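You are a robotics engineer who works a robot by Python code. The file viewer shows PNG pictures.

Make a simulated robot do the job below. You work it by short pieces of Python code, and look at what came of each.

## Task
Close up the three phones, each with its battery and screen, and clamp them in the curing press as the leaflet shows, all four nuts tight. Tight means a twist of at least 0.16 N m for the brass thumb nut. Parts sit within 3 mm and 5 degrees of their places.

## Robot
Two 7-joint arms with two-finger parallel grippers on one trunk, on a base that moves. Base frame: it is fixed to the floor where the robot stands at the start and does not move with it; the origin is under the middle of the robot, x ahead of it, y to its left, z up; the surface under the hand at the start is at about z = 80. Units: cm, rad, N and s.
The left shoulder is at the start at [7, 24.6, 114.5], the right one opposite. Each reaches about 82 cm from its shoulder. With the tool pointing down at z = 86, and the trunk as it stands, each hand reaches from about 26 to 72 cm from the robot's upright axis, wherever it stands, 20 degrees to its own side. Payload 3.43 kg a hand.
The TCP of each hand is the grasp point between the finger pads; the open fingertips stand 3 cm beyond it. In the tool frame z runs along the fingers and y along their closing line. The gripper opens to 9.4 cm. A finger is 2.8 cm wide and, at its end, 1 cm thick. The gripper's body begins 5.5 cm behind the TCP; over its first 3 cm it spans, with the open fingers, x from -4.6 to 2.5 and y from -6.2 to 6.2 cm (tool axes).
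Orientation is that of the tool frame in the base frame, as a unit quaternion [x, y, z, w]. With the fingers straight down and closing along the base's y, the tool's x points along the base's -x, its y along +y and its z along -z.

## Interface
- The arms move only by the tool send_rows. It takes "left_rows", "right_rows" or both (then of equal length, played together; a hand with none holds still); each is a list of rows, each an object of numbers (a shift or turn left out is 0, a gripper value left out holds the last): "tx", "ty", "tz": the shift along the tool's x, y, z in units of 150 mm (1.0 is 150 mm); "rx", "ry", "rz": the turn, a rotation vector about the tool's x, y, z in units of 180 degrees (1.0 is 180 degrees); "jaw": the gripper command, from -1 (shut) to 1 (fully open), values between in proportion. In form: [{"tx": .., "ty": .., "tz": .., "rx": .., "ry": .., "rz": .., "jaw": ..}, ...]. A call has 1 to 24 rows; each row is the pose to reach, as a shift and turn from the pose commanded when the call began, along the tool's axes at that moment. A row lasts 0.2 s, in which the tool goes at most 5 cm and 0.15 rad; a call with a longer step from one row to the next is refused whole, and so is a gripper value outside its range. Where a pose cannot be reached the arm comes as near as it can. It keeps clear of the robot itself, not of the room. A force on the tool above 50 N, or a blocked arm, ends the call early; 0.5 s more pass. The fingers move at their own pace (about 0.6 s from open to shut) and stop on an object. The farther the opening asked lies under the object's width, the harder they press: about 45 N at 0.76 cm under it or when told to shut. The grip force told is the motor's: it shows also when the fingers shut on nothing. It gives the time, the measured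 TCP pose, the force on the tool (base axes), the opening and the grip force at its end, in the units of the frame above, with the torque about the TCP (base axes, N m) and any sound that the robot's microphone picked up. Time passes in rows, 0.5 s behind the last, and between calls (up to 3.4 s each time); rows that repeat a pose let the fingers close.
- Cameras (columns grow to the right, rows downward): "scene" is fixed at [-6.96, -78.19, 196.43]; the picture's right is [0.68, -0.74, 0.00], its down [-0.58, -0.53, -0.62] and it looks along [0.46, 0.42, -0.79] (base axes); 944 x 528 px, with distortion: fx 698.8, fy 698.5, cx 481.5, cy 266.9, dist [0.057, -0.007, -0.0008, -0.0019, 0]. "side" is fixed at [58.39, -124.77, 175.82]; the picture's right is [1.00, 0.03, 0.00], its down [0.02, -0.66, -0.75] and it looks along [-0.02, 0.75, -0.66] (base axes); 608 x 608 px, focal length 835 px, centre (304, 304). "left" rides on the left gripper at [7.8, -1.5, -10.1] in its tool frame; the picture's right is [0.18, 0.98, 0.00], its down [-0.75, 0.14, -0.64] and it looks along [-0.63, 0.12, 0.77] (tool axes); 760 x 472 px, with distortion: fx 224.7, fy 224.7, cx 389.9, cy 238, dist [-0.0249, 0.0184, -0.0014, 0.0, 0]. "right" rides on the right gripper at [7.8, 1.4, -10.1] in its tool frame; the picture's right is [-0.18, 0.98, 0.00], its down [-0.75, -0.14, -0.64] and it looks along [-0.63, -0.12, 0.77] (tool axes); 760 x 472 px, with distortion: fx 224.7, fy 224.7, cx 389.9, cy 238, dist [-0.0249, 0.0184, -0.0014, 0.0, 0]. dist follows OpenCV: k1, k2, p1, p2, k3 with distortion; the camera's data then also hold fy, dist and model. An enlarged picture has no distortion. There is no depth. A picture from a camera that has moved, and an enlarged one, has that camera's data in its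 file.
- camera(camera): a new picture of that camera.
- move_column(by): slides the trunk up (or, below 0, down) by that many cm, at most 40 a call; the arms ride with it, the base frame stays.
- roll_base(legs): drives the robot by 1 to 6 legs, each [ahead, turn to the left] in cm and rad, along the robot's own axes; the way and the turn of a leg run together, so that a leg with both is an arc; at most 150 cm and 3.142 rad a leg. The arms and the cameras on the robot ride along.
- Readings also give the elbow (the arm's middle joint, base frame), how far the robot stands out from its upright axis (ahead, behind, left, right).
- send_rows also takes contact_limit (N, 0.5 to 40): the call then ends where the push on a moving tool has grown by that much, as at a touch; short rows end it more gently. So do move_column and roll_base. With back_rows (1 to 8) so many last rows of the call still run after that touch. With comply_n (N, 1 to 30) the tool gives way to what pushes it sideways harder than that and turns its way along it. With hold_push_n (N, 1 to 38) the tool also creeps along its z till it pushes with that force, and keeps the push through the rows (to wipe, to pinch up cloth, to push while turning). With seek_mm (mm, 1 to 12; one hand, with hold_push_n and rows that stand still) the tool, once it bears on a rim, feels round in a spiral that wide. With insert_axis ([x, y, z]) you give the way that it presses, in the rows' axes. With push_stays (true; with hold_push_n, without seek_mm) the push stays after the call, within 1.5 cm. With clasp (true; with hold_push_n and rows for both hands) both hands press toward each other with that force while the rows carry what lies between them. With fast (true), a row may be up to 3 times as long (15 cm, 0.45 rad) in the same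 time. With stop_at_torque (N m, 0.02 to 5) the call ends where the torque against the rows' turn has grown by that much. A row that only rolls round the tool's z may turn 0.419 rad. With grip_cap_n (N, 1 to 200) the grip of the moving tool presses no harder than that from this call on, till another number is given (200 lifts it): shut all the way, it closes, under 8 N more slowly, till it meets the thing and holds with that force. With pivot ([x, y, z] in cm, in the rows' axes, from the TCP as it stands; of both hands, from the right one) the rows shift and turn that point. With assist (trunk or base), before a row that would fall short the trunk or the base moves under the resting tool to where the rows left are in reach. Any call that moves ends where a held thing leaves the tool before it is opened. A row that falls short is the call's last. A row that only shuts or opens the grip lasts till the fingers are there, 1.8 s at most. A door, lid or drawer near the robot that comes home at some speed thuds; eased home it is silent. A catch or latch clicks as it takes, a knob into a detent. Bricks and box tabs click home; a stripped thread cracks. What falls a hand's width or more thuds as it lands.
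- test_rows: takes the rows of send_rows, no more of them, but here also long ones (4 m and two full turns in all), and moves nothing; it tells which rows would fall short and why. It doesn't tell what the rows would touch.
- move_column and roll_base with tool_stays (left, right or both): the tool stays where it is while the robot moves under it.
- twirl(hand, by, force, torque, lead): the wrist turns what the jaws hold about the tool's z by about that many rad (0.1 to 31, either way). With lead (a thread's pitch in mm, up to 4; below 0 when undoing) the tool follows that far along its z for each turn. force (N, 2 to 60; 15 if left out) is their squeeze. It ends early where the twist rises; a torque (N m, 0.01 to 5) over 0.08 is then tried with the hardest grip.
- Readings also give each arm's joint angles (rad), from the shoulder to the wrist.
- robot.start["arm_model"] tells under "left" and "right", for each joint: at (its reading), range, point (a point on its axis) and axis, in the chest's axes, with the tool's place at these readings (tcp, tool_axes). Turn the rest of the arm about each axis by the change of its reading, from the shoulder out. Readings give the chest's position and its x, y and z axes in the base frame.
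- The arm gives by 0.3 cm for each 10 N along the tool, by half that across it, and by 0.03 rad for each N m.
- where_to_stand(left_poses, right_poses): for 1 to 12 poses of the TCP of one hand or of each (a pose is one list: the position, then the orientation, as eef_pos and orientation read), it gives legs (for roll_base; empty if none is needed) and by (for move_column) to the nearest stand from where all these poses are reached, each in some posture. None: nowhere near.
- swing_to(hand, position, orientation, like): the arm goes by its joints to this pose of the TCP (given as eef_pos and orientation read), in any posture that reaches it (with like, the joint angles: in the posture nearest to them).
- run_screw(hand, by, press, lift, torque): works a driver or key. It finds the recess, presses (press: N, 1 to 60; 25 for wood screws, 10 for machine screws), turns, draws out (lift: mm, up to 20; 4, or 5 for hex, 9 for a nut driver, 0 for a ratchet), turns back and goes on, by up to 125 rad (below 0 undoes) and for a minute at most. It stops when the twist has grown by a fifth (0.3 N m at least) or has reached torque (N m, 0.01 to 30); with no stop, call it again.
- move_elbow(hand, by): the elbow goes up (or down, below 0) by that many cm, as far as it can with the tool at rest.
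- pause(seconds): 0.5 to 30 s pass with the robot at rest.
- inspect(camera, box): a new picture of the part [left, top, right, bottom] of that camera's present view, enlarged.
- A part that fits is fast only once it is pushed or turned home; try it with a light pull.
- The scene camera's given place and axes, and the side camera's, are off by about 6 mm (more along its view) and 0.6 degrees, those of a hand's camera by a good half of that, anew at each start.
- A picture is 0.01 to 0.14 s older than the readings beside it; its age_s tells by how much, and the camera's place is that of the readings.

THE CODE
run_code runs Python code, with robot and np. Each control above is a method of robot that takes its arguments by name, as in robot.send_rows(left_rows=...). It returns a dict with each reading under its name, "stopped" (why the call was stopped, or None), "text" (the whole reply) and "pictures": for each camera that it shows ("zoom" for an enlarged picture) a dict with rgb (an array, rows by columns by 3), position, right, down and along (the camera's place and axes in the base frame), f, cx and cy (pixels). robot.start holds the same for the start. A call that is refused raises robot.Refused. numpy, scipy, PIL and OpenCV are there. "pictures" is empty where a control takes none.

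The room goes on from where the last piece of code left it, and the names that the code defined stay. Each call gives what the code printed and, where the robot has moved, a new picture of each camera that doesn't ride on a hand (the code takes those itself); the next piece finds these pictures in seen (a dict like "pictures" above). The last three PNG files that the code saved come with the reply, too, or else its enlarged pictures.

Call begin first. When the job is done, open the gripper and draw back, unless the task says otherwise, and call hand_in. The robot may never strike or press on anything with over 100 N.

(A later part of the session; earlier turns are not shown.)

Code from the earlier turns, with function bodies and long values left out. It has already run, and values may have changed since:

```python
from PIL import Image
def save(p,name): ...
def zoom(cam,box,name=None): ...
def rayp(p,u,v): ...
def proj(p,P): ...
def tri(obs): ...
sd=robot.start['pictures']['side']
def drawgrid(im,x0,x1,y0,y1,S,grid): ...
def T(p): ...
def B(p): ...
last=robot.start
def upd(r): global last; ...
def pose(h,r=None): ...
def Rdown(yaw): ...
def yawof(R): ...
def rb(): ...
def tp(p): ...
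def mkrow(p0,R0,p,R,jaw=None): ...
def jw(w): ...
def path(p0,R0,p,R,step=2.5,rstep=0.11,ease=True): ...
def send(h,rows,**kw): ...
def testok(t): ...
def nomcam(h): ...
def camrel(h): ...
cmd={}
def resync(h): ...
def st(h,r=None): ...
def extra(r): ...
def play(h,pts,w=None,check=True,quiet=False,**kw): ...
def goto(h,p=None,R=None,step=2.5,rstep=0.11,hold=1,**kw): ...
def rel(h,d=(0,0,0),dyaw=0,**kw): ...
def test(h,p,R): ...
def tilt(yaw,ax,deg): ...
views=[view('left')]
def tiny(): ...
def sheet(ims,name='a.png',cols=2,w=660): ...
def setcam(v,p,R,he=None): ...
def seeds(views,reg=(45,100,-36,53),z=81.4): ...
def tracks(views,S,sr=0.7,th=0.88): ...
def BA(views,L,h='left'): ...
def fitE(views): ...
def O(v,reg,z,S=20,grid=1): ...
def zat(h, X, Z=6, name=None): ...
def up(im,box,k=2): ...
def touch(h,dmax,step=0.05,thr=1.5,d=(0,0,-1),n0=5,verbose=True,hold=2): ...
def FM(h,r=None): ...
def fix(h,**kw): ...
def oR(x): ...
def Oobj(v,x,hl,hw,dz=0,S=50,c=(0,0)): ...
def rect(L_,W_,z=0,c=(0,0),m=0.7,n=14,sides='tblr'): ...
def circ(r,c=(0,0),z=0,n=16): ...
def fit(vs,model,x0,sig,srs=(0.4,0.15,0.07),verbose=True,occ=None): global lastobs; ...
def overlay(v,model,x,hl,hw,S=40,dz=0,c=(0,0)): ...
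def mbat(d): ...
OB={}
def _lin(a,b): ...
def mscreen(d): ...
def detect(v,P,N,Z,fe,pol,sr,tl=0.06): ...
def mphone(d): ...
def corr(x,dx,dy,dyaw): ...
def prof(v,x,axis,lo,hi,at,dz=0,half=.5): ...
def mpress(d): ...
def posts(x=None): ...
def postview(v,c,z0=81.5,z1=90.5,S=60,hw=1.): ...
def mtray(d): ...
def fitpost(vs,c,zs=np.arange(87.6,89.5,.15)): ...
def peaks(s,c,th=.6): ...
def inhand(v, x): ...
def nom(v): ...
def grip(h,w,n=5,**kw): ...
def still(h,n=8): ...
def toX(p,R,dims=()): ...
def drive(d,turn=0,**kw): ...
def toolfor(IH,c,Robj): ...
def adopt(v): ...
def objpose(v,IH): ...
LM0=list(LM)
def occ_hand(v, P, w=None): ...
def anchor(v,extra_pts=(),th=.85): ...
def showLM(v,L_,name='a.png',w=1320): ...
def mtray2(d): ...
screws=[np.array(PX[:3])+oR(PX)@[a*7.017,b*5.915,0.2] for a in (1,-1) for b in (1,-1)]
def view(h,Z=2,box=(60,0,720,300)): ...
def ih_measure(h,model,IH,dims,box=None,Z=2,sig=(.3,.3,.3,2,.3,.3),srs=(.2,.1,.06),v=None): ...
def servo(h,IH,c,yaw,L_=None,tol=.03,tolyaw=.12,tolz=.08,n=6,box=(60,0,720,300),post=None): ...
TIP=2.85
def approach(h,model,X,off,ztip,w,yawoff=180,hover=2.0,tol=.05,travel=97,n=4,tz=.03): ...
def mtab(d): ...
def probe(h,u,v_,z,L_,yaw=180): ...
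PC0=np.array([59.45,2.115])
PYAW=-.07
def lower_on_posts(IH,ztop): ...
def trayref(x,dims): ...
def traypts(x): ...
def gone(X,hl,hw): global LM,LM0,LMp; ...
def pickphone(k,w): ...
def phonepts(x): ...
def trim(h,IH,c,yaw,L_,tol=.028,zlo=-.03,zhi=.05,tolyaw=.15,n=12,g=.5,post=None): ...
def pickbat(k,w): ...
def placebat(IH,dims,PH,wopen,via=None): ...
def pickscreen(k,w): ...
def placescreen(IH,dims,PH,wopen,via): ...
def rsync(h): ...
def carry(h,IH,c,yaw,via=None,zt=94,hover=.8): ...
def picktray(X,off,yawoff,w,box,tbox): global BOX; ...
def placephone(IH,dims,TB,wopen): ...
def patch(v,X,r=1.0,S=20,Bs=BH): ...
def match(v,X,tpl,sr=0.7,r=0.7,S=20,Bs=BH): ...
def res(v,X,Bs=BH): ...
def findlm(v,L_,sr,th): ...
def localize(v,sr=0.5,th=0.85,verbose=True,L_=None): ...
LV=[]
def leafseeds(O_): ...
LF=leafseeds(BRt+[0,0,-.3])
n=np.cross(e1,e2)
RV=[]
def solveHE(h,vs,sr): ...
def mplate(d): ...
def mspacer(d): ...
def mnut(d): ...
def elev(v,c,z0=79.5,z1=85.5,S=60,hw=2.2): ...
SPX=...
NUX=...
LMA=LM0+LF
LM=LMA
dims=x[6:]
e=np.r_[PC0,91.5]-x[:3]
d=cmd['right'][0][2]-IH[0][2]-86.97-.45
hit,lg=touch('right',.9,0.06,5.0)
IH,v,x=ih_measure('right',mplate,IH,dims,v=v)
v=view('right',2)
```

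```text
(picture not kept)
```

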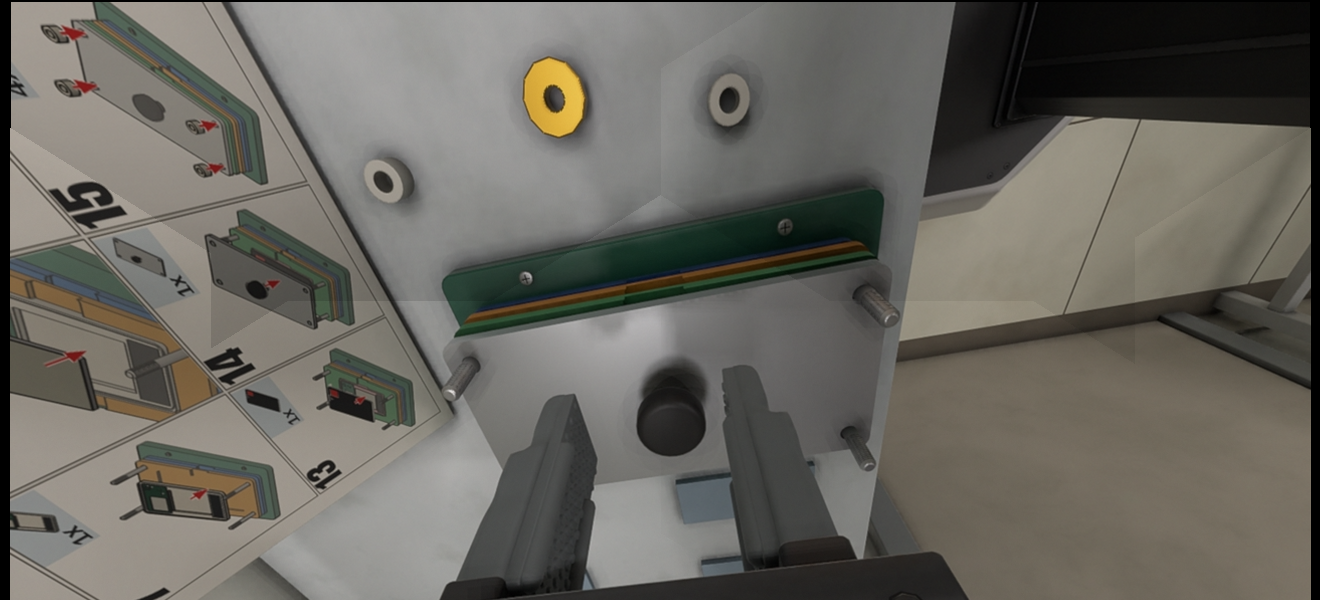

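```python
POST={'FL':np.array([68.865,5.903]),'FR':np.array([68.854,-1.711]),'NL':np.array([50.037,5.932]),'NR':np.array([50.012,-1.692])}
SB=(325,140,452,218)
def gone_r(X,r):
    global LM0,LMA,LM
    LM0=[l for l in LM0 if np.linalg.norm(l['X'][:2]-np.array(X[:2]))>r]; LMA=LM0+LF; LM=LMA
def zview(h,X,Z=4):
    p=zat(h,X,Z); p['w']=last[h+'_gripper_width']; tpp,tR=pose(h)
    q=tp(robot.camera(camera=h)['pictures'][h]) if False else None
    p['cmd']=(cmd[h][0].copy(),tR); nom(p); return p
def approach_round(h,model,X,ztip,w,yaw,travel=94,tol=.04,n=6,R=None,hover=2.5,yawfun=None):
    X=np.array(X,float); nd=len(X)-6; R=Rdown(yaw) if R is None else R
    def tgt(x,dz): return x[:3]+[0,0,ztip+dz]-R[:,2]*TIP
    p=tgt(X,hover)
    if travel: goto(h,[p[0],p[1],travel],R,w=w,quiet=True,rstep=.13); rsync(h)
    goto(h,p,R,step=1.8,hold=2,w=w,quiet=True); rsync(h)
    for k,dz in enumerate([hover*.4]+[0]*n):
        v=zview(h,X[:3]); x=fit([v],model,X,[1,1,0,0,0,0]+[0]*nd,srs=(.3,.12,.06),occ=occ_hand,verbose=(k==0))
        e=tgt(x,0)-cmd[h][0]; print('  off',e.round(3),'n',sum(o[2].sum() for o in lastobs))
        if k>1 and abs(e[:2]).max()<tol: break
        if k==n: break
        X=x; g=1 if k<2 else .6
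        goto(h,cmd[h][0]+(tgt(x,dz)-cmd[h][0])*g,R,step=.6,hold=3,quiet=True)
        if k==0: cmd[h]=(np.r_[cmd[h][0][:2],(cmd[h][0][2]+pose(h)[0][2])/2],cmd[h][1])
    st(h); return v,x
print([test('right',[*POST[k],92],90)[:40] for k in POST])
goto('right',[56,-20,98],45,quiet=True)
v,x=approach_round('right',mspacer,SPX[2],-.85,2.9,0,tol=.06,n=4)
a=overlay(v,mspacer,x,2.5,2.5,94); sheet([v['rgb'],a],w=600)
```

```text
['every row is in reach', 'every row is in reach', 'every row is in reach', 'every row is in reach']
[ 49.027 -43.088  81.473   0.      0.      0.      0.447   0.874] n 25 inl 0.76 med 0.87
  off [-0.023  0.1   -2.379] n 25
  off [-0.061 -0.016 -1.023] n 25
  off [ 0.03  -0.008  0.   ] n 25
r t933 cmd [ 48.97 -43.1   83.47] err [-0.01  0.16  0.02] yaw -0.17 tilt [0.21 0.14] F [0.2 0.9 0.9] M [ 0.01 -0.03  0.  ] w 2.86 g 0.0 elb [ 23. -63. 109.] q [ 2.62  1.74  0.14  2.36 -1.44 -1.69  1.27]
at 933 s; pictures: scene, side, z.png, a.png
```

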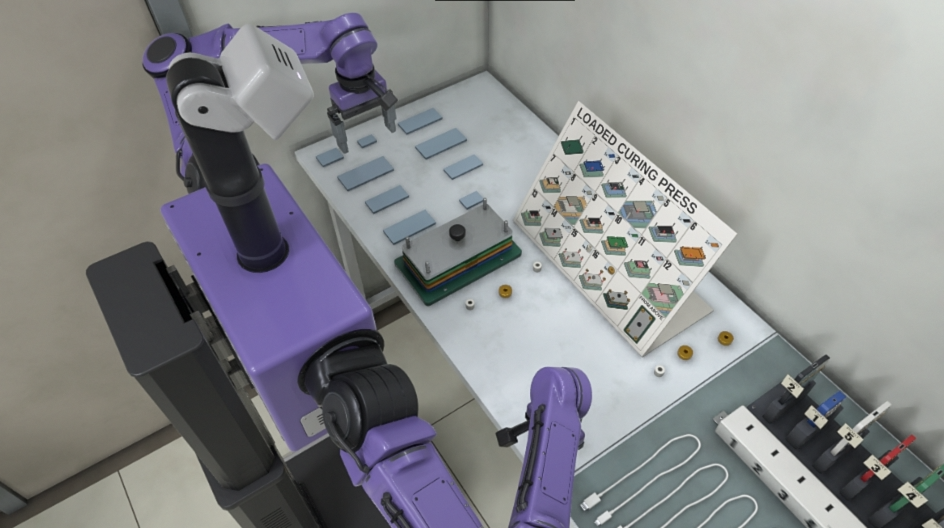

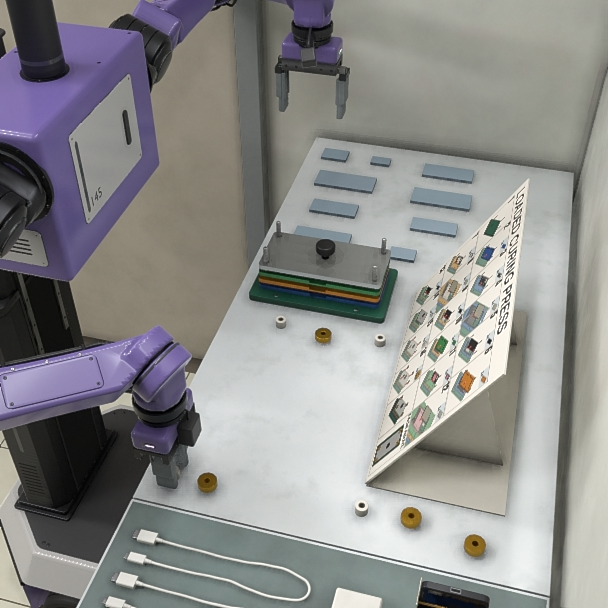

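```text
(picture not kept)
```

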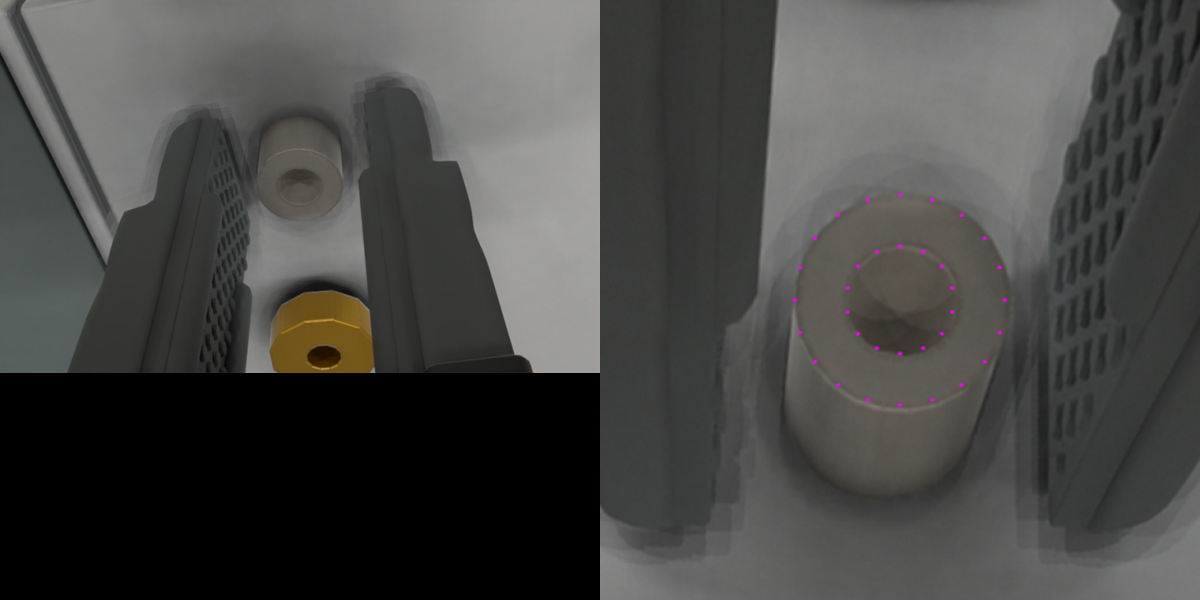

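```python
def grab_round(h,model,v,x,cap=15):
    I=inhand(v,x); grip(h,0,n=8,grip_cap_n=cap,quiet=True)
    rel(h,(0,0,1.5),step=.5,quiet=True,hold=2)
    P=cmd[h][0]+cmd[h][1]@I[0]; v=zview(h,P); x2=fit([v],model,toX(v['tp']+v['tR']@I[0],v['tR']@I[1],x[6:]),[1,1,0,0,0,0]+[0]*(len(x)-6),srs=(.2,.1,.06),occ=occ_hand,verbose=False)
    I=inhand(v,x2); print('  inhand',I[0].round(3),'w',last[h+'_gripper_width'],'n',sum(o[2].sum() for o in lastobs)); return (I[0],np.diag([1,-1,-1.])),v
def overpost(h,IH,k,yaw,ztop,tol=.04,via=None):
    p=cmd[h][0]; goto(h,[p[0],p[1],97],step=2,quiet=True)
    if via is not None: goto(h,[via[0],via[1],97],via[2],quiet=True,rstep=.13)
    R=Rdown(yaw); c=np.r_[POST[k],ztop]
    goto(h,np.r_[(c-R@IH[0])[:2],97],R,quiet=True,rstep=.13); rsync(h)
    goto(h,c-R@IH[0]+[0,0,.6],R,step=1,hold=2,quiet=True)
    v=view(h,2); localize(v); rel(h,c-objpose(v,IH)[:3],hold=3,quiet=True)
    ok,v=trim(h,IH,c,yaw+180,LMA,tol=tol,zlo=-.1,zhi=.1,tolyaw=2,n=8); return ok,v
gone_r(SPX[2],1.6)
IH,v=grab_round('right',mspacer,v,x)
ok,v=overpost('right',IH,'NR',90,91.65,via=(54,-22,45))
z=zview('right',np.r_[POST['NR'],90],6); sheet([v['rgb'],z['rgb']],w=700)
```

```text
inhand [-0.008  0.061  2.   ] w 1.63 n 14
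loc n 11 med px 0.12 dp [-0.239 -0.107  0.132] drot [-0.06 -0.    0.07]
  err [ 0.117 -0.044 -0.072] yaw -0.04 tilt [0.47 0.3 ] lm 10 Fz -0.2
  err [0.037 0.057 0.02 ] yaw -0.06 tilt [0.44 0.32] lm 10 Fz 0.1
  err [0.03  0.032 0.026] yaw -0.04 tilt [0.44 0.3 ] lm 10 Fz -0.2
at 949 s; pictures: scene, side, z.png, a.png
```

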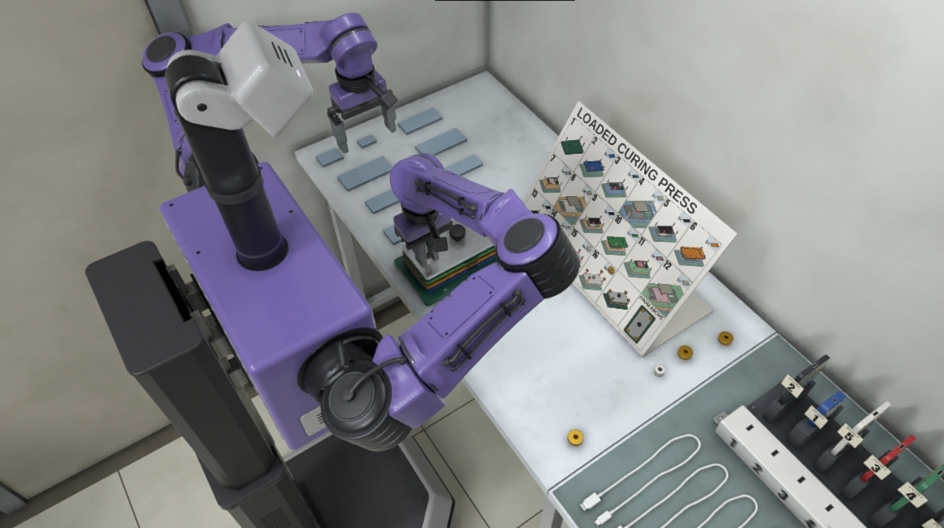

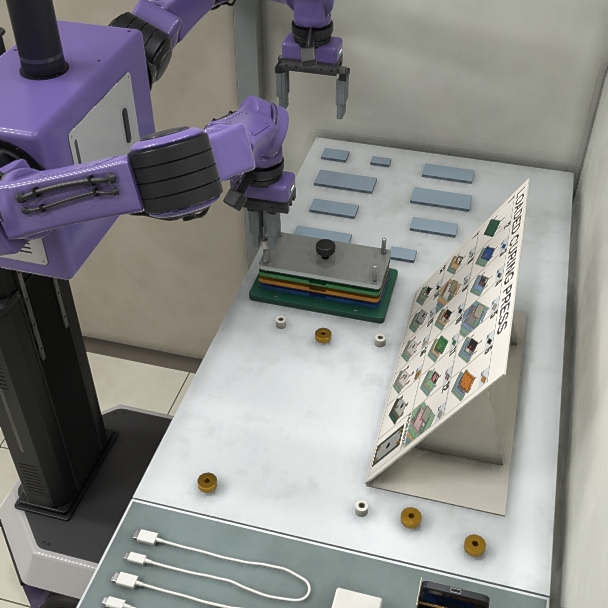

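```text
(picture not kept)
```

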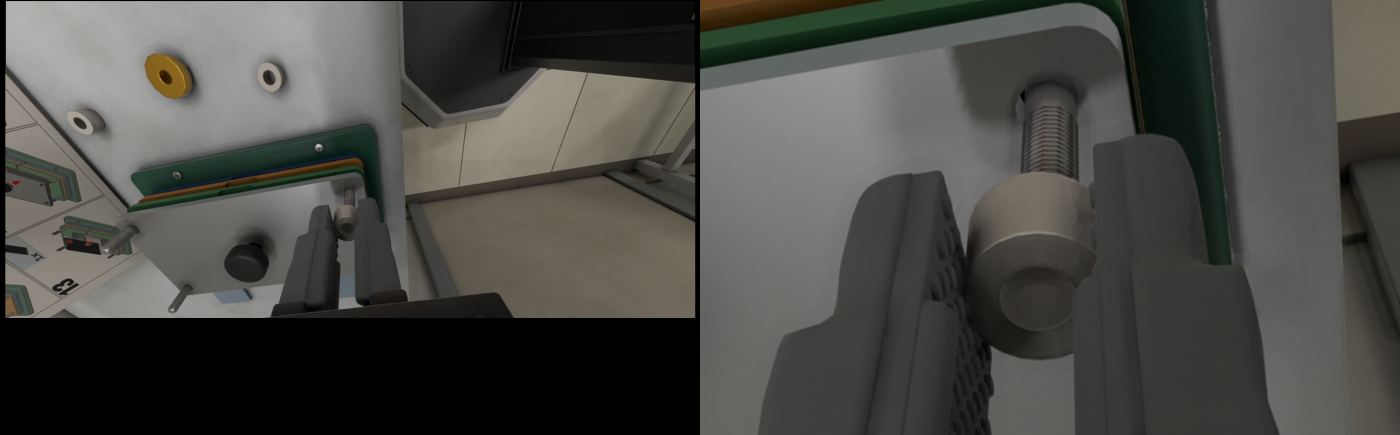

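```python
def seat_spacer(h,IH,v):
    z0=objpose(v,IH)[2]; c0=cmd[h][0][2]
    hit,lg=touch(h,1.2,0.15,2.5,verbose=False); print(hit,abs(lg[:,1:4]).max(0).round(2)); assert not hit
    hit,lg=touch(h,z0-1.2-88.32-.3,0.3,2.5,verbose=False); print(hit,abs(lg[:,1:4]).max(0).round(2)); assert not hit
    hit,lg=touch(h,.7,0.07,2.0,verbose=False); zt=z0+cmd[h][0][2]-c0; print(hit,lg[-1].round(2),'top',round(zt,2)); assert hit and zt<88.5
    grip(h,2.8,quiet=True); rel(h,(0,0,3.5),step=1,quiet=True); p=cmd[h][0]; goto(h,[p[0],p[1],98],step=2,quiet=True)
seat_spacer('right',IH,v)
goto('right',[60,-30,98],90,quiet=True); goto('right',[66,-44,98],90,quiet=True); rsync('right')
v=view('right',2); localize(v); vc1=v
goto('right',[66,-46,100],0,quiet=True,rstep=.13); rsync('right'); v=view('right',2,(60,0,720,330)); localize(v); vc2=v
s=zoom('scene',[690,300,944,442])
sheet([vc2['rgb'],s['rgb']],cols=1,w=1100)
```

```text
False [1.22 0.75 0.5 ]
False [0.71 0.52 0.43]
True [90.07  0.4  -0.08  2.77  0.05  0.02  0.02] top 88.2
few landmarks 0
loc n 37 med px 0.13 dp [-0.031 -0.087  0.081] drot [-0.21  0.01 -0.03]
at 981 s; pictures: scene, side, z.png, a.png
```

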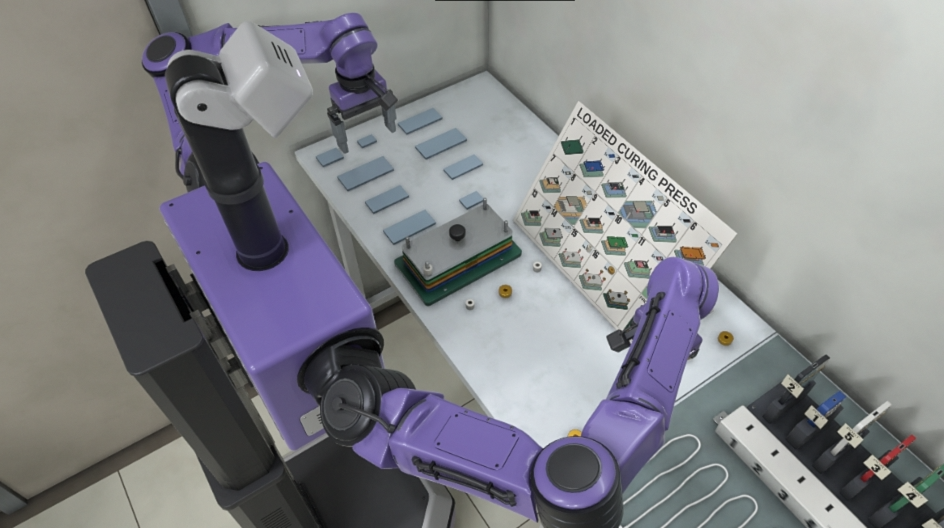

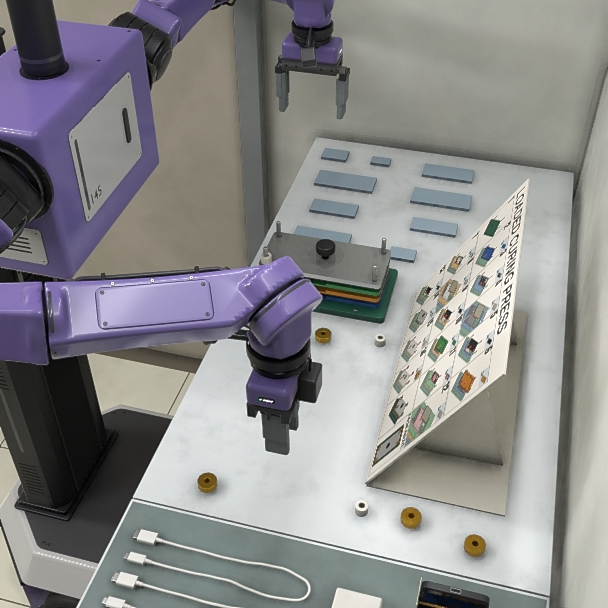

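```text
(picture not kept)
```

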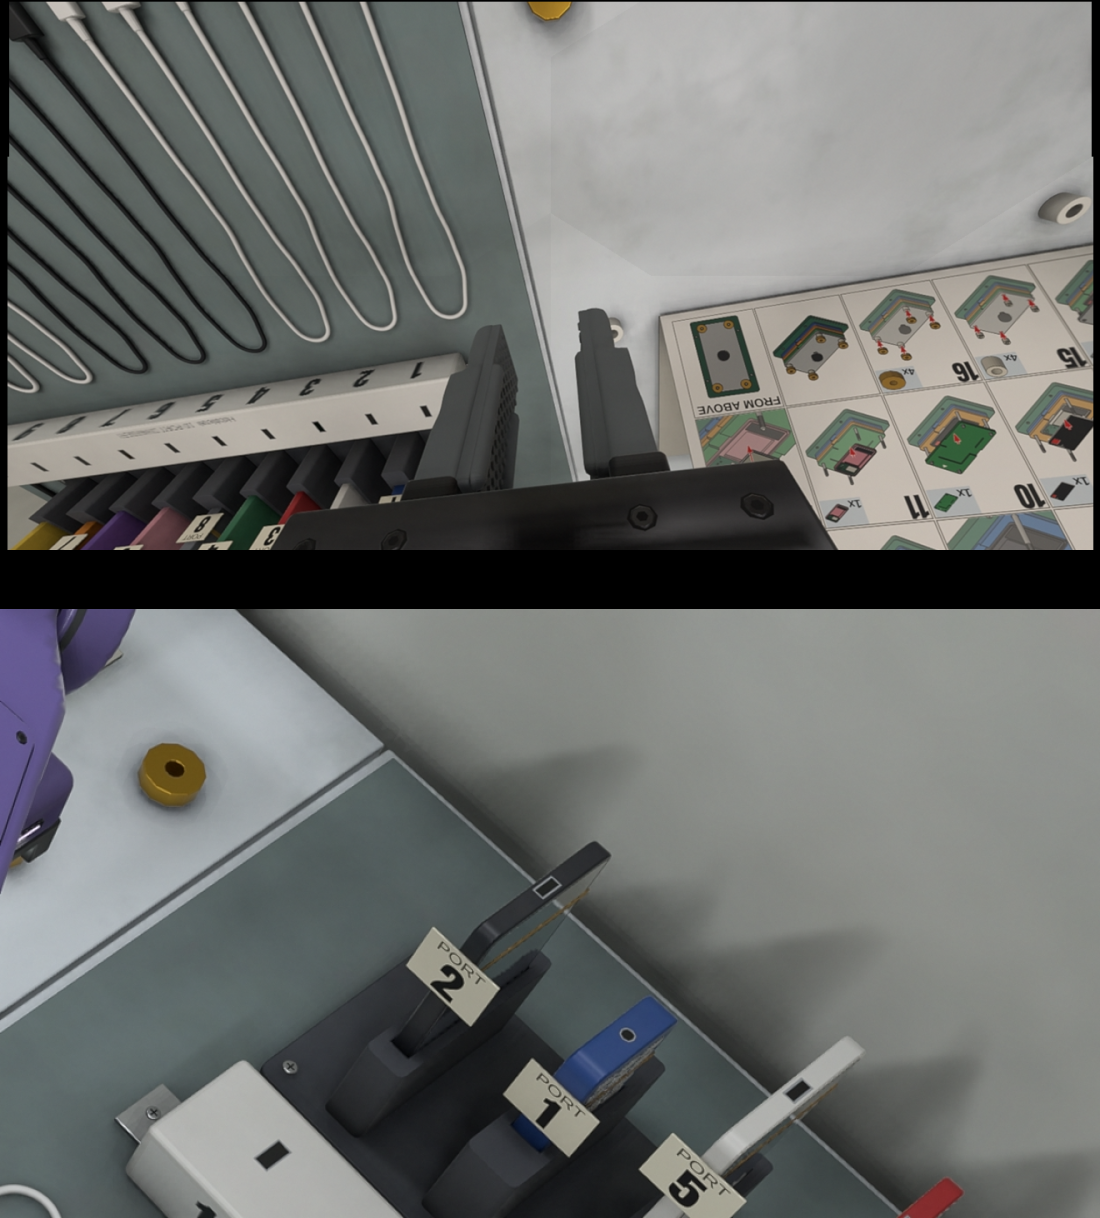

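```python
s=tp(s); s2=tp(zoom('side',[320,440,520,608]))
Image.fromarray(s2['rgb']).save('a.png')
sdT=tp(sd)
print(tri([(s,412,269),(sdT,422,580)]).round(1),tri([(s,512,200),(sdT,490,596)]).round(1),tri([(s,210,388),(sdT,382,599)]).round(1))
# leaflet right edge in hand-camera frame
for uv in [(660*1.2,314*1.2),(705*1.2,465*1.2)]:
    o,d=rayp(vc2,*uv); X0=np.mean([l['X'] for l in LF],0); t=((X0-o)@n)/(d@n); print((o+d*t).round(2))
g=tp(zoom('side',[215,250,345,470])); Image.fromarray(g['rgb']).save('b.png'); print(g['f'],np.linalg.norm(g['position']-cmd['right'][0]))
```

```text
[ 85.8 -59.1  96.3] [ 92.8 -59.   95.8] [ 81.5 -55.8  84.5]
[ 75.08 -37.67  80.52]
[ 81.82 -36.84  91.95]
2307.5 99.83687239698749
at 981 s; pictures: a.png, b.png
```

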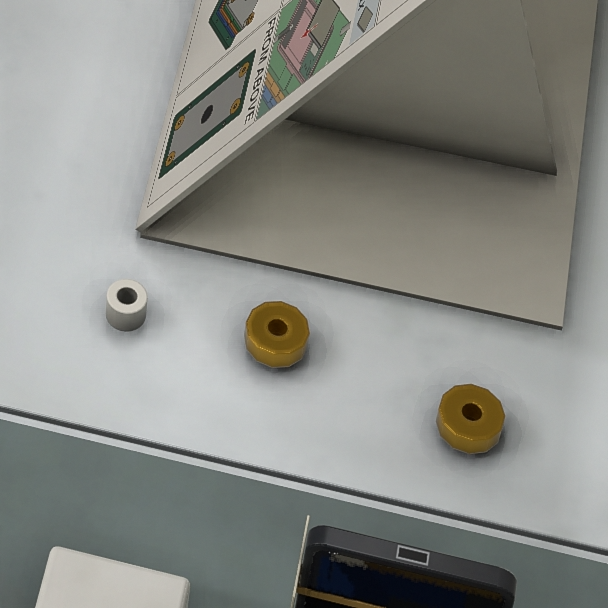

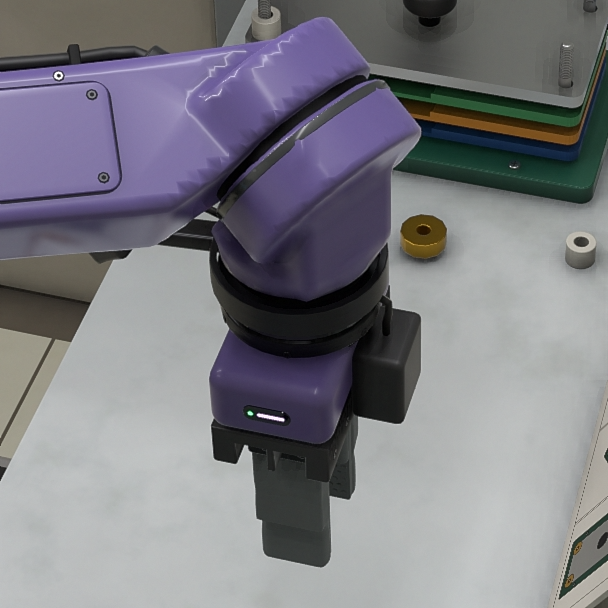

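```python
def do_spacer(h,X,k,yawpick,yawplace,pre=None,via=None):
    if pre: goto(h,pre[0],pre[1],quiet=True,rstep=.13)
    v,x=approach_round(h,mspacer,X,-.85,2.9,yawpick,tol=.06,n=4)
    gone_r(X,1.6)
    IH,v=grab_round(h,mspacer,v,x); assert 1.5<last[h+'_gripper_width']<1.8 and abs(IH[0][:2]).max()<.15
    ok,v=overpost(h,IH,k,yawplace,91.65,via=via); sheet([v['rgb']],cols=1,w=900)
    seat_spacer(h,IH,v)
do_spacer('right',SPX[3],'FR',90,90,pre=([68,-43,97],90),via=(66,-30,90))
```

```text
[ 75.644 -41.881  81.503   0.      0.      0.      0.424   0.855] n 25 inl 0.60 med 1.40
  off [-0.138  0.066 -2.384] n 25
  off [ 0.055  0.017 -1.058] n 25
  off [-0.029 -0.088  0.   ] n 25
  off [-0.057  0.069  0.   ] n 25
  off [0.024 0.023 0.   ] n 25
r t992 cmd [ 75.65 -41.88  83.5 ] err [ 0.04  0.08 -0.04] yaw 89.69 tilt [0.16 0.02] F [ 0.4 -0.5  0.3] M [ 0.   -0.02 -0.06] w 2.84 g 0.1 elb [ 46. -53. 114.] q [ 1.64  0.75  1.12  1.25 -0.98 -1.42 -0.71] 
  inhand [ 0.069 -0.037  2.   ] w 1.61 n 15
loc n 25 med px 0.33 dp [-0.018  0.081 -0.017] drot [ 0.01 -0.02 -0.01]
  err [ 0.034 -0.037  0.015] yaw -0.14 tilt [0.47 0.29] lm 24 Fz 0.0
False [0.54 1.17 1.02]
False [0.57 0.51 0.47]
True [90.2  -0.44 -0.16  2.29  0.01  0.02 -0.03] top 88.2
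at 1030 s; pictures: scene, side, z.png, a.png
```

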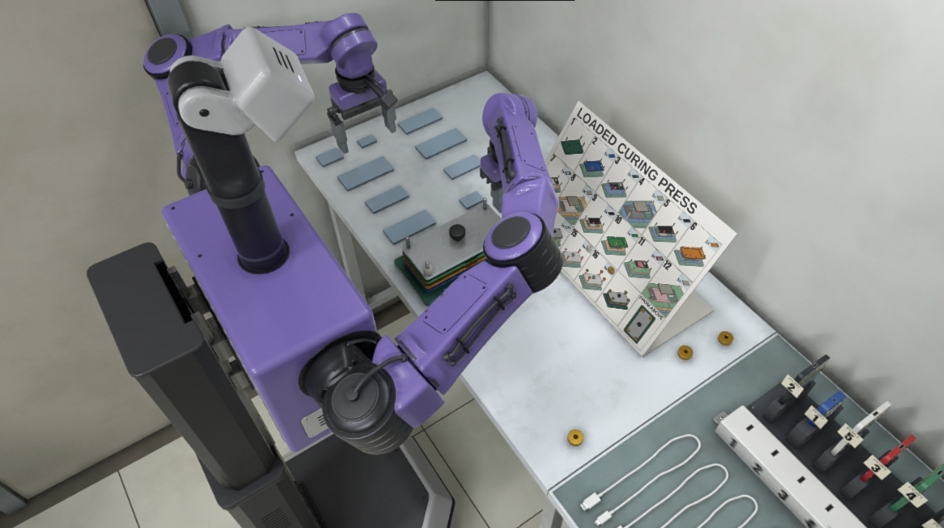

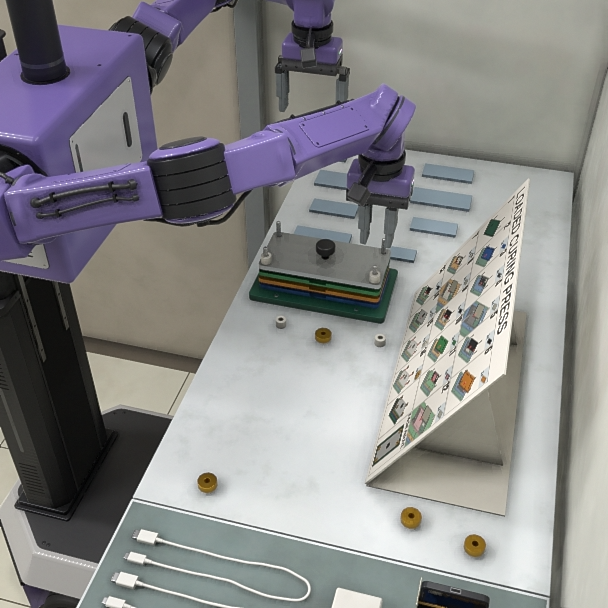

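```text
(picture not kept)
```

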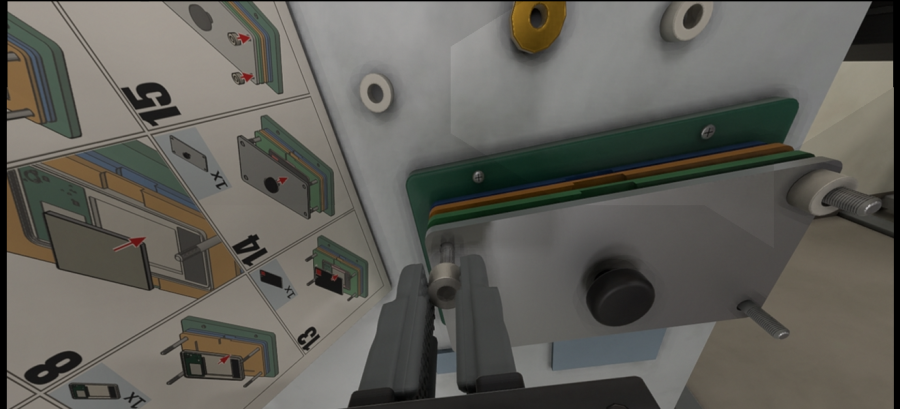

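```python
goto('right',[60,-25,102],90,quiet=True); goto('right',[58,-52,104],45,rstep=.13)
upd(robot.pause(seconds=.5)); resync('left'); st('left')
do_spacer('left',SPX[0],'FL',90,90,pre=([62,-2,100],90))
```

```text
r t1036 cmd [ 58. -52. 104.] err [-0.2   0.08 -0.32] yaw 44.94 tilt [0.5  0.28] F [ 0.3 -0.5  0.8] M [ 0.   -0.06 -0.02] w 2.81 g 0.0 elb [ 27. -64. 116.] q [ 2.51  1.5   0.87  1.97 -0.66 -2.18  0.44] 
l t1036 cmd [ 51.75  22.01 105.86] err [0. 0. 0.] yaw 90.10 tilt [0.14 0.18] F [-0.2  0.1  0. ] M [ 0.02 -0.04  0.01] w 9.36 g 0.1 elb [ 27.  43. 117.] q [ 2.73  1.5   0.78  2.28  1.05  2.25 -1.59] 
[71.673 -9.206 81.497  0.     0.     0.     0.443  0.872] n 25 inl 0.56 med 1.22
  off [-0.131  0.114 -2.519] n 25
  off [ 0.108  0.019 -1.022] n 25
  off [-0.099  0.005  0.   ] n 25
  off [-0.08   0.001  0.   ] n 25
  off [0.04  0.046 0.   ] n 25
l t1049 cmd [71.67 -9.18 83.5 ] err [-0.14 -0.13 -0.06] yaw 90.01 tilt [-0.21 -0.27] F [-0.5 -0.8  0. ] M [ 0.   -0.01  0.02] w 2.89 g 0.0 elb [ 52.  15. 115.] q [ 1.66  0.12  1.07  1.19  1.48  1.37 -0.97] 
  inhand [-0.072  0.021  2.   ] w 1.75 n 18
loc n 6 med px 0.09 dp [ 0.097 -0.002  0.033] drot [ 0.01 -0.   -0.04]
  err [-0.021  0.052 -0.067] yaw 0.12 tilt [-0.11 -0.17] lm 5 Fz -0.3
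  err [ 0.064 -0.018  0.018] yaw 0.12 tilt [-0.1  -0.14] lm 5 Fz 0.1
  err [ 0.008  0.034 -0.003] yaw 0.12 tilt [-0.13 -0.16] lm 5 Fz -0.0
False [0.42 0.48 0.42]
False [0.4  0.53 0.4 ]
True [90.11 -0.5   1.25  2.06  0.03 -0.    0.02] top 88.13
at 1085 s; pictures: scene, side, z.png, a.png
```

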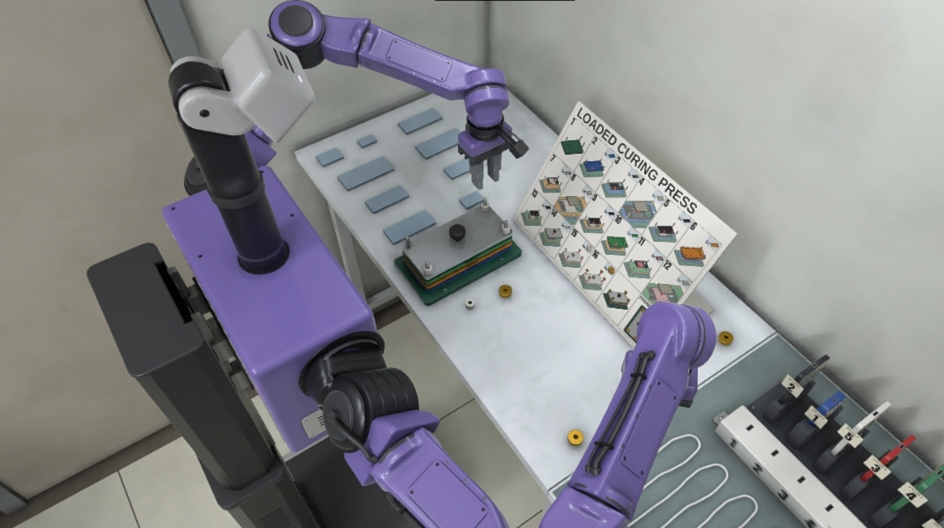

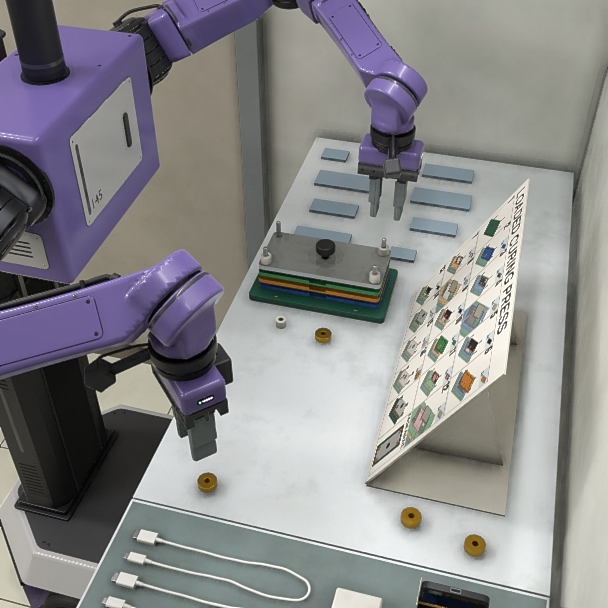

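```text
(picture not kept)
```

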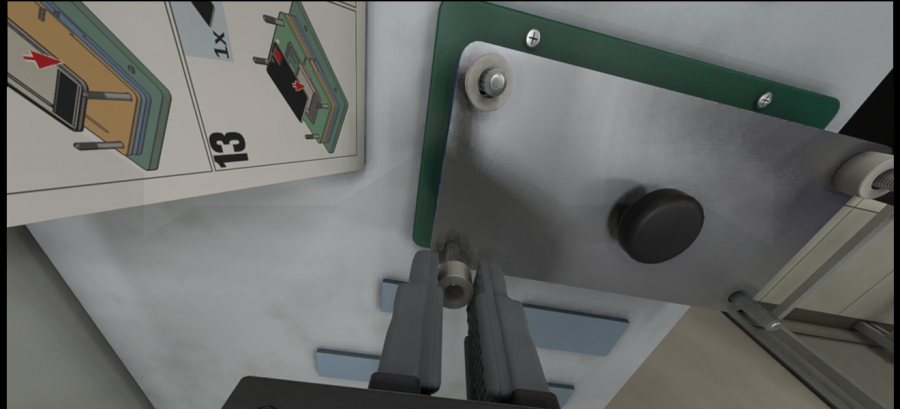

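```python
goto('left',[62,10,100],45,w=9.4,quiet=True,rstep=.13); rsync('left'); va=view('left',2); localize(va)
goto('left',[56,4,99],0,quiet=True,rstep=.13); rsync('left'); vb_=view('left',2); localize(vb_)
pvs=[va,vb_,LV[0],LV[2],RV[2],RV[6],RV[8],RV[9]]
S1=seeds(pvs,(46,84,9.5,50),80.77); L1=tracks(pvs,S1,.4,.9); new=[]
for X,ob in L1:
    Y=tri([(pvs[j],*u) for j,u in ob]); e=max(np.linalg.norm(proj(pvs[j],Y)[0]-u) for j,u in ob); t=patch(pvs[ob[0][0]],Y,.7)
    if e<.9 and abs(Y[2]-80.5)<.6 and t is not None: new.append(dict(X=Y,tpl=t))
for X in screws:
    k=max(range(len(views)),key=lambda k:res(views[k],X) if patch(views[k],X,.7) is not None and not occ_hand({**views[k],'w':9.4},X[None])[0] else 0)
    new.append(dict(X=X,tpl=patch(views[k],X,.7)))
print(len(S1),len(L1),len(new)); LM0+=new; LMA=LM0+LF; LM=LMA
do_spacer('left',SPX[1],'NL',90,0,pre=([55,-6,99],45),via=(52,0,45))
```

```text
loc n 26 med px 0.23 dp [-0.139 -0.04  -0.019] drot [-0.05 -0.05  0.05]
loc n 23 med px 0.09 dp [-0.083 -0.049 -0.115] drot [-0.06  0.   -0.  ]
Traceback (most recent call last):
  File "code89", line 5, in <module>
    S1=seeds(pvs,(46,84,9.5,50),80.77); L1=tracks(pvs,S1,.4,.9); new=[]
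  File "code15", line 44, in seeds
    for a,b in c[:,0]:
               ~^^^^^
TypeError: 'NoneType' object is not subscriptable
at 1090 s; pictures: scene, side, z.png
```

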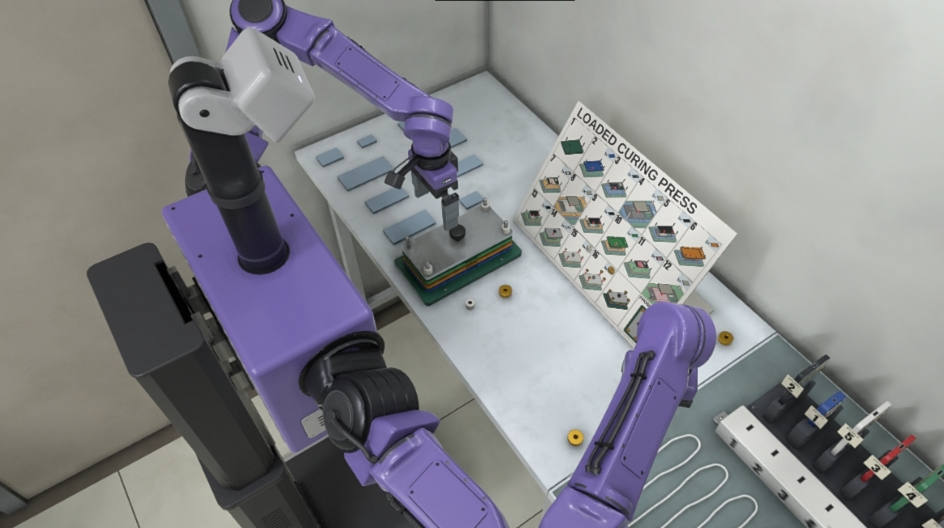

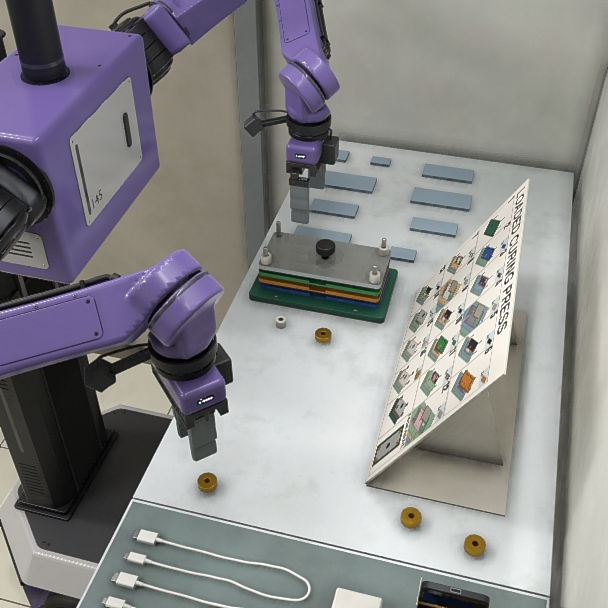

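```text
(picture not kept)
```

```python
S1=seeds(pvs[:4],(46,84,9.5,50),80.77); L1=tracks(pvs,S1,.4,.9); new=[]
for X,ob in L1:
    Y=tri([(pvs[j],*u) for j,u in ob]); e=max(np.linalg.norm(proj(pvs[j],Y)[0]-u) for j,u in ob); t=patch(pvs[ob[0][0]],Y,.7)
    if e<.9 and abs(Y[2]-80.5)<.6 and t is not None: new.append(dict(X=Y,tpl=t))
for X in screws:
    k=max(range(len(views)),key=lambda k:res(views[k],X) if patch(views[k],X,.7) is not None and not occ_hand({**views[k],'w':9.4},X[None])[0] else 0)
    new.append(dict(X=X,tpl=patch(views[k],X,.7)))
print(len(S1),len(L1),len(new)); LM0+=new; LMA=LM0+LF; LM=LMA
do_spacer('left',SPX[1],'NL',90,0,pre=([55,-6,99],45),via=(52,0,45))
```

```text
51 5 6
[54.742 -9.276 81.483  0.     0.     0.     0.446  0.871] n 25 inl 0.92 med 0.55
  off [-0.016  0.055 -2.457] n 25
  off [-0.033 -0.033 -0.989] n 25
  off [-0.039 -0.019  0.   ] n 25
l t1100 cmd [54.71 -9.31 83.48] err [ 0.16  0.03 -0.01] yaw 90.01 tilt [ 0.02 -0.16] F [-0.1  0.1  0.6] M [ 0.    0.03 -0.03] w 2.95 g 0.0 elb [ 51.  20. 119.] q [ 1.8   0.29  1.03  1.91  1.29  1.24 -0.36] 
  inhand [0.039 0.012 2.   ] w 1.7 n 17
loc n 5 med px 0.21 dp [-0.126 -0.072  0.106] drot [-0.02 -0.01  0.  ]
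  err [ 0.107  0.009 -0.147] yaw -0.15 tilt [0.46 0.03] lm 5 Fz -0.6
  err [-0.067  0.102  0.114] yaw -0.10 tilt [ 0.35 -0.01] lm 5 Fz -0.2
  err [-0.05  -0.037  0.127] yaw -0.08 tilt [ 0.33 -0.02] lm 5 Fz 0.0
  err [-0.022 -0.06  -0.021] yaw -0.11 tilt [0.34 0.01] lm 5 Fz -0.1
  err [0.024 0.031 0.003] yaw -0.09 tilt [ 0.35 -0.03] lm 4 Fz -0.2
False [0.69 0.66 0.61]
False [0.57 0.52 0.23]
True [90.18  0.12 -0.    2.1  -0.04 -0.01 -0.04] top 88.27
at 1139 s; pictures: scene, side, z.png, a.png
```

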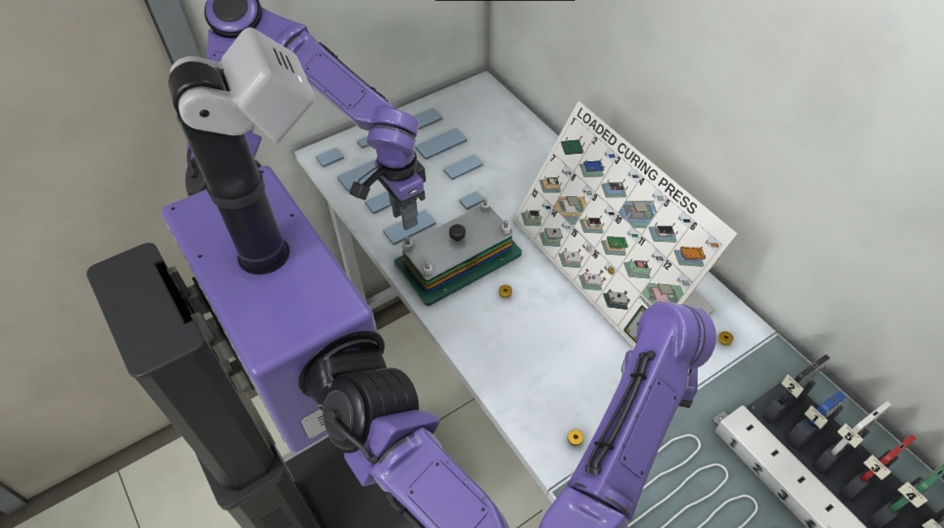

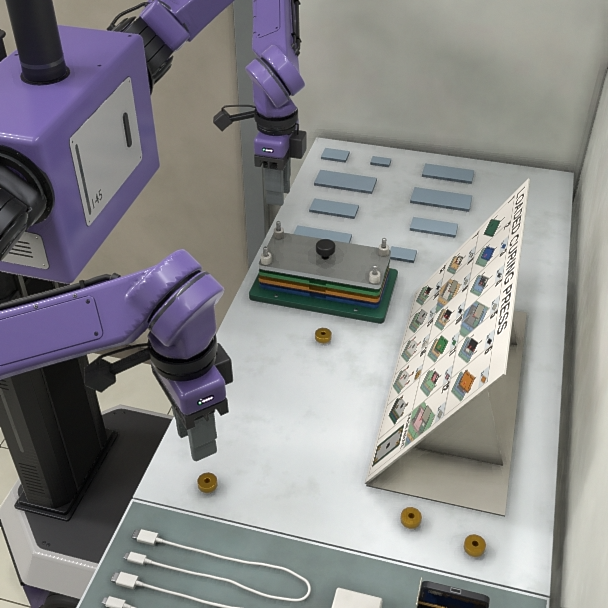

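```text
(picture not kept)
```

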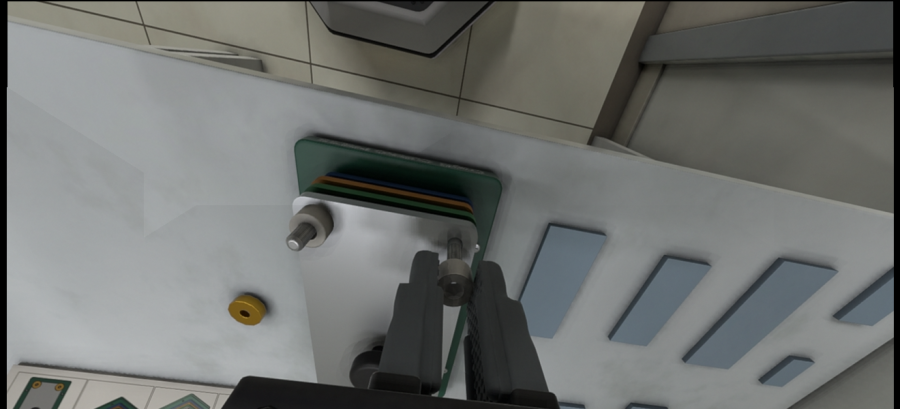

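```python
def poly12(a,z=0):
    P=[];N=[]
    for k in range(12):
        n_=np.array([np.cos(k*np.pi/6),np.sin(k*np.pi/6),0]);t=np.array([-n_[1],n_[0],0])
        for s_ in (-.2,0,.2): P.append(n_*a+t*s_+[0,0,z]);N.append(n_)
    return np.array(P),np.array(N)
def mnut(d): return [(*poly12(d[0]),'yel',1,'far'),(*circ(d[1],n=14),'any',0,'far')]
def nutfit(vs,X,free_z=False,verbose=True,dims=(1.31,.42),fd=0):
    best=None
    for yw in (0,10,20):
        x=fit(vs,mnut,np.r_[X[:3],yw,0,0,dims],[1,1,.2 if free_z else 0,15,0,0,fd,.05],srs=(.25,.1,.06),occ=occ_hand,verbose=False)
        R=oR(x); P,N=poly12(x[6]); e=[]
        for v in vs:
            d,stg,ok=detect(v,P@R.T+x[:3],N@R.T,R[:,2],'yel',1,.06); fc=((v['position']-x[:3])*(N@R.T)).sum(1)<0; e+=list(abs(d[ok&fc]))
        sc=np.mean(np.minimum(e,.03))
        if best is None or sc<best[0]: best=(sc,x)
    x=best[1]; x[3]%=30
    if verbose: print('nut',x.round(3),'%.3f'%best[0])
    return x
def both(h,X,Z=6,L_=None):
    v=view(h,2); r=localize(v,L_=L_); z=zview(h,X,Z); setcam(z,v['tp'],v['tR']); return v,z
goto('left',[62.47,-10.8,97],90,w=4.0,quiet=True,rstep=.13); rsync('left')
goto('left',[62.47,-10.8,88],90,step=1.5,hold=3,quiet=True); v,z1=both('left',NUX[0][:3])
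goto('left',[62.47,-10.8,95],90,quiet=True); goto('left',[62.47,-10.8,95],0,rstep=.13,quiet=True); goto('left',[62.47,-10.8,88],0,step=1.5,hold=3,quiet=True); v,z2=both('left',NUX[0][:3])
N1=nutfit([z1,z2],NUX[0],True,fd=.05)
sheet([z1['rgb'],z2['rgb'],overlay(z1,mnut,N1,2,2,150),overlay(z2,mnut,N1,2,2,150)],cols=4,w=380)
```

```text
loc n 15 med px 0.16 dp [ 0.014 -0.213 -0.03 ] drot [ 0.11  0.   -0.02]
loc n 4 med px 0.07 dp [ 0.02  -0.032 -0.019] drot [-0.   -0.    0.02]
nut [ 62.454 -10.829  81.512   5.186   0.      0.      1.345   0.434] 0.016
at 1152 s; pictures: scene, side, z.png, a.png
```

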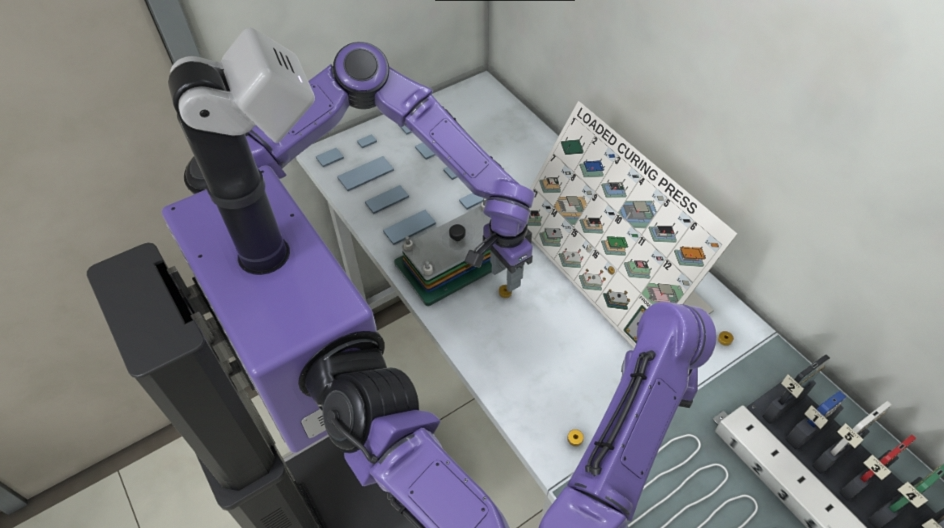

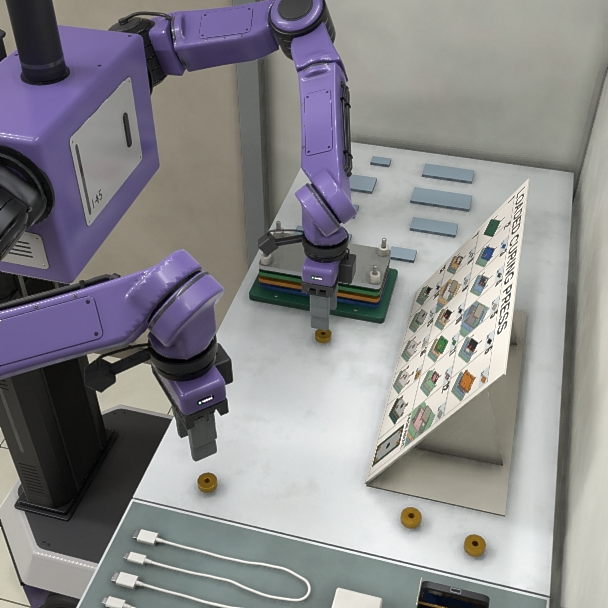

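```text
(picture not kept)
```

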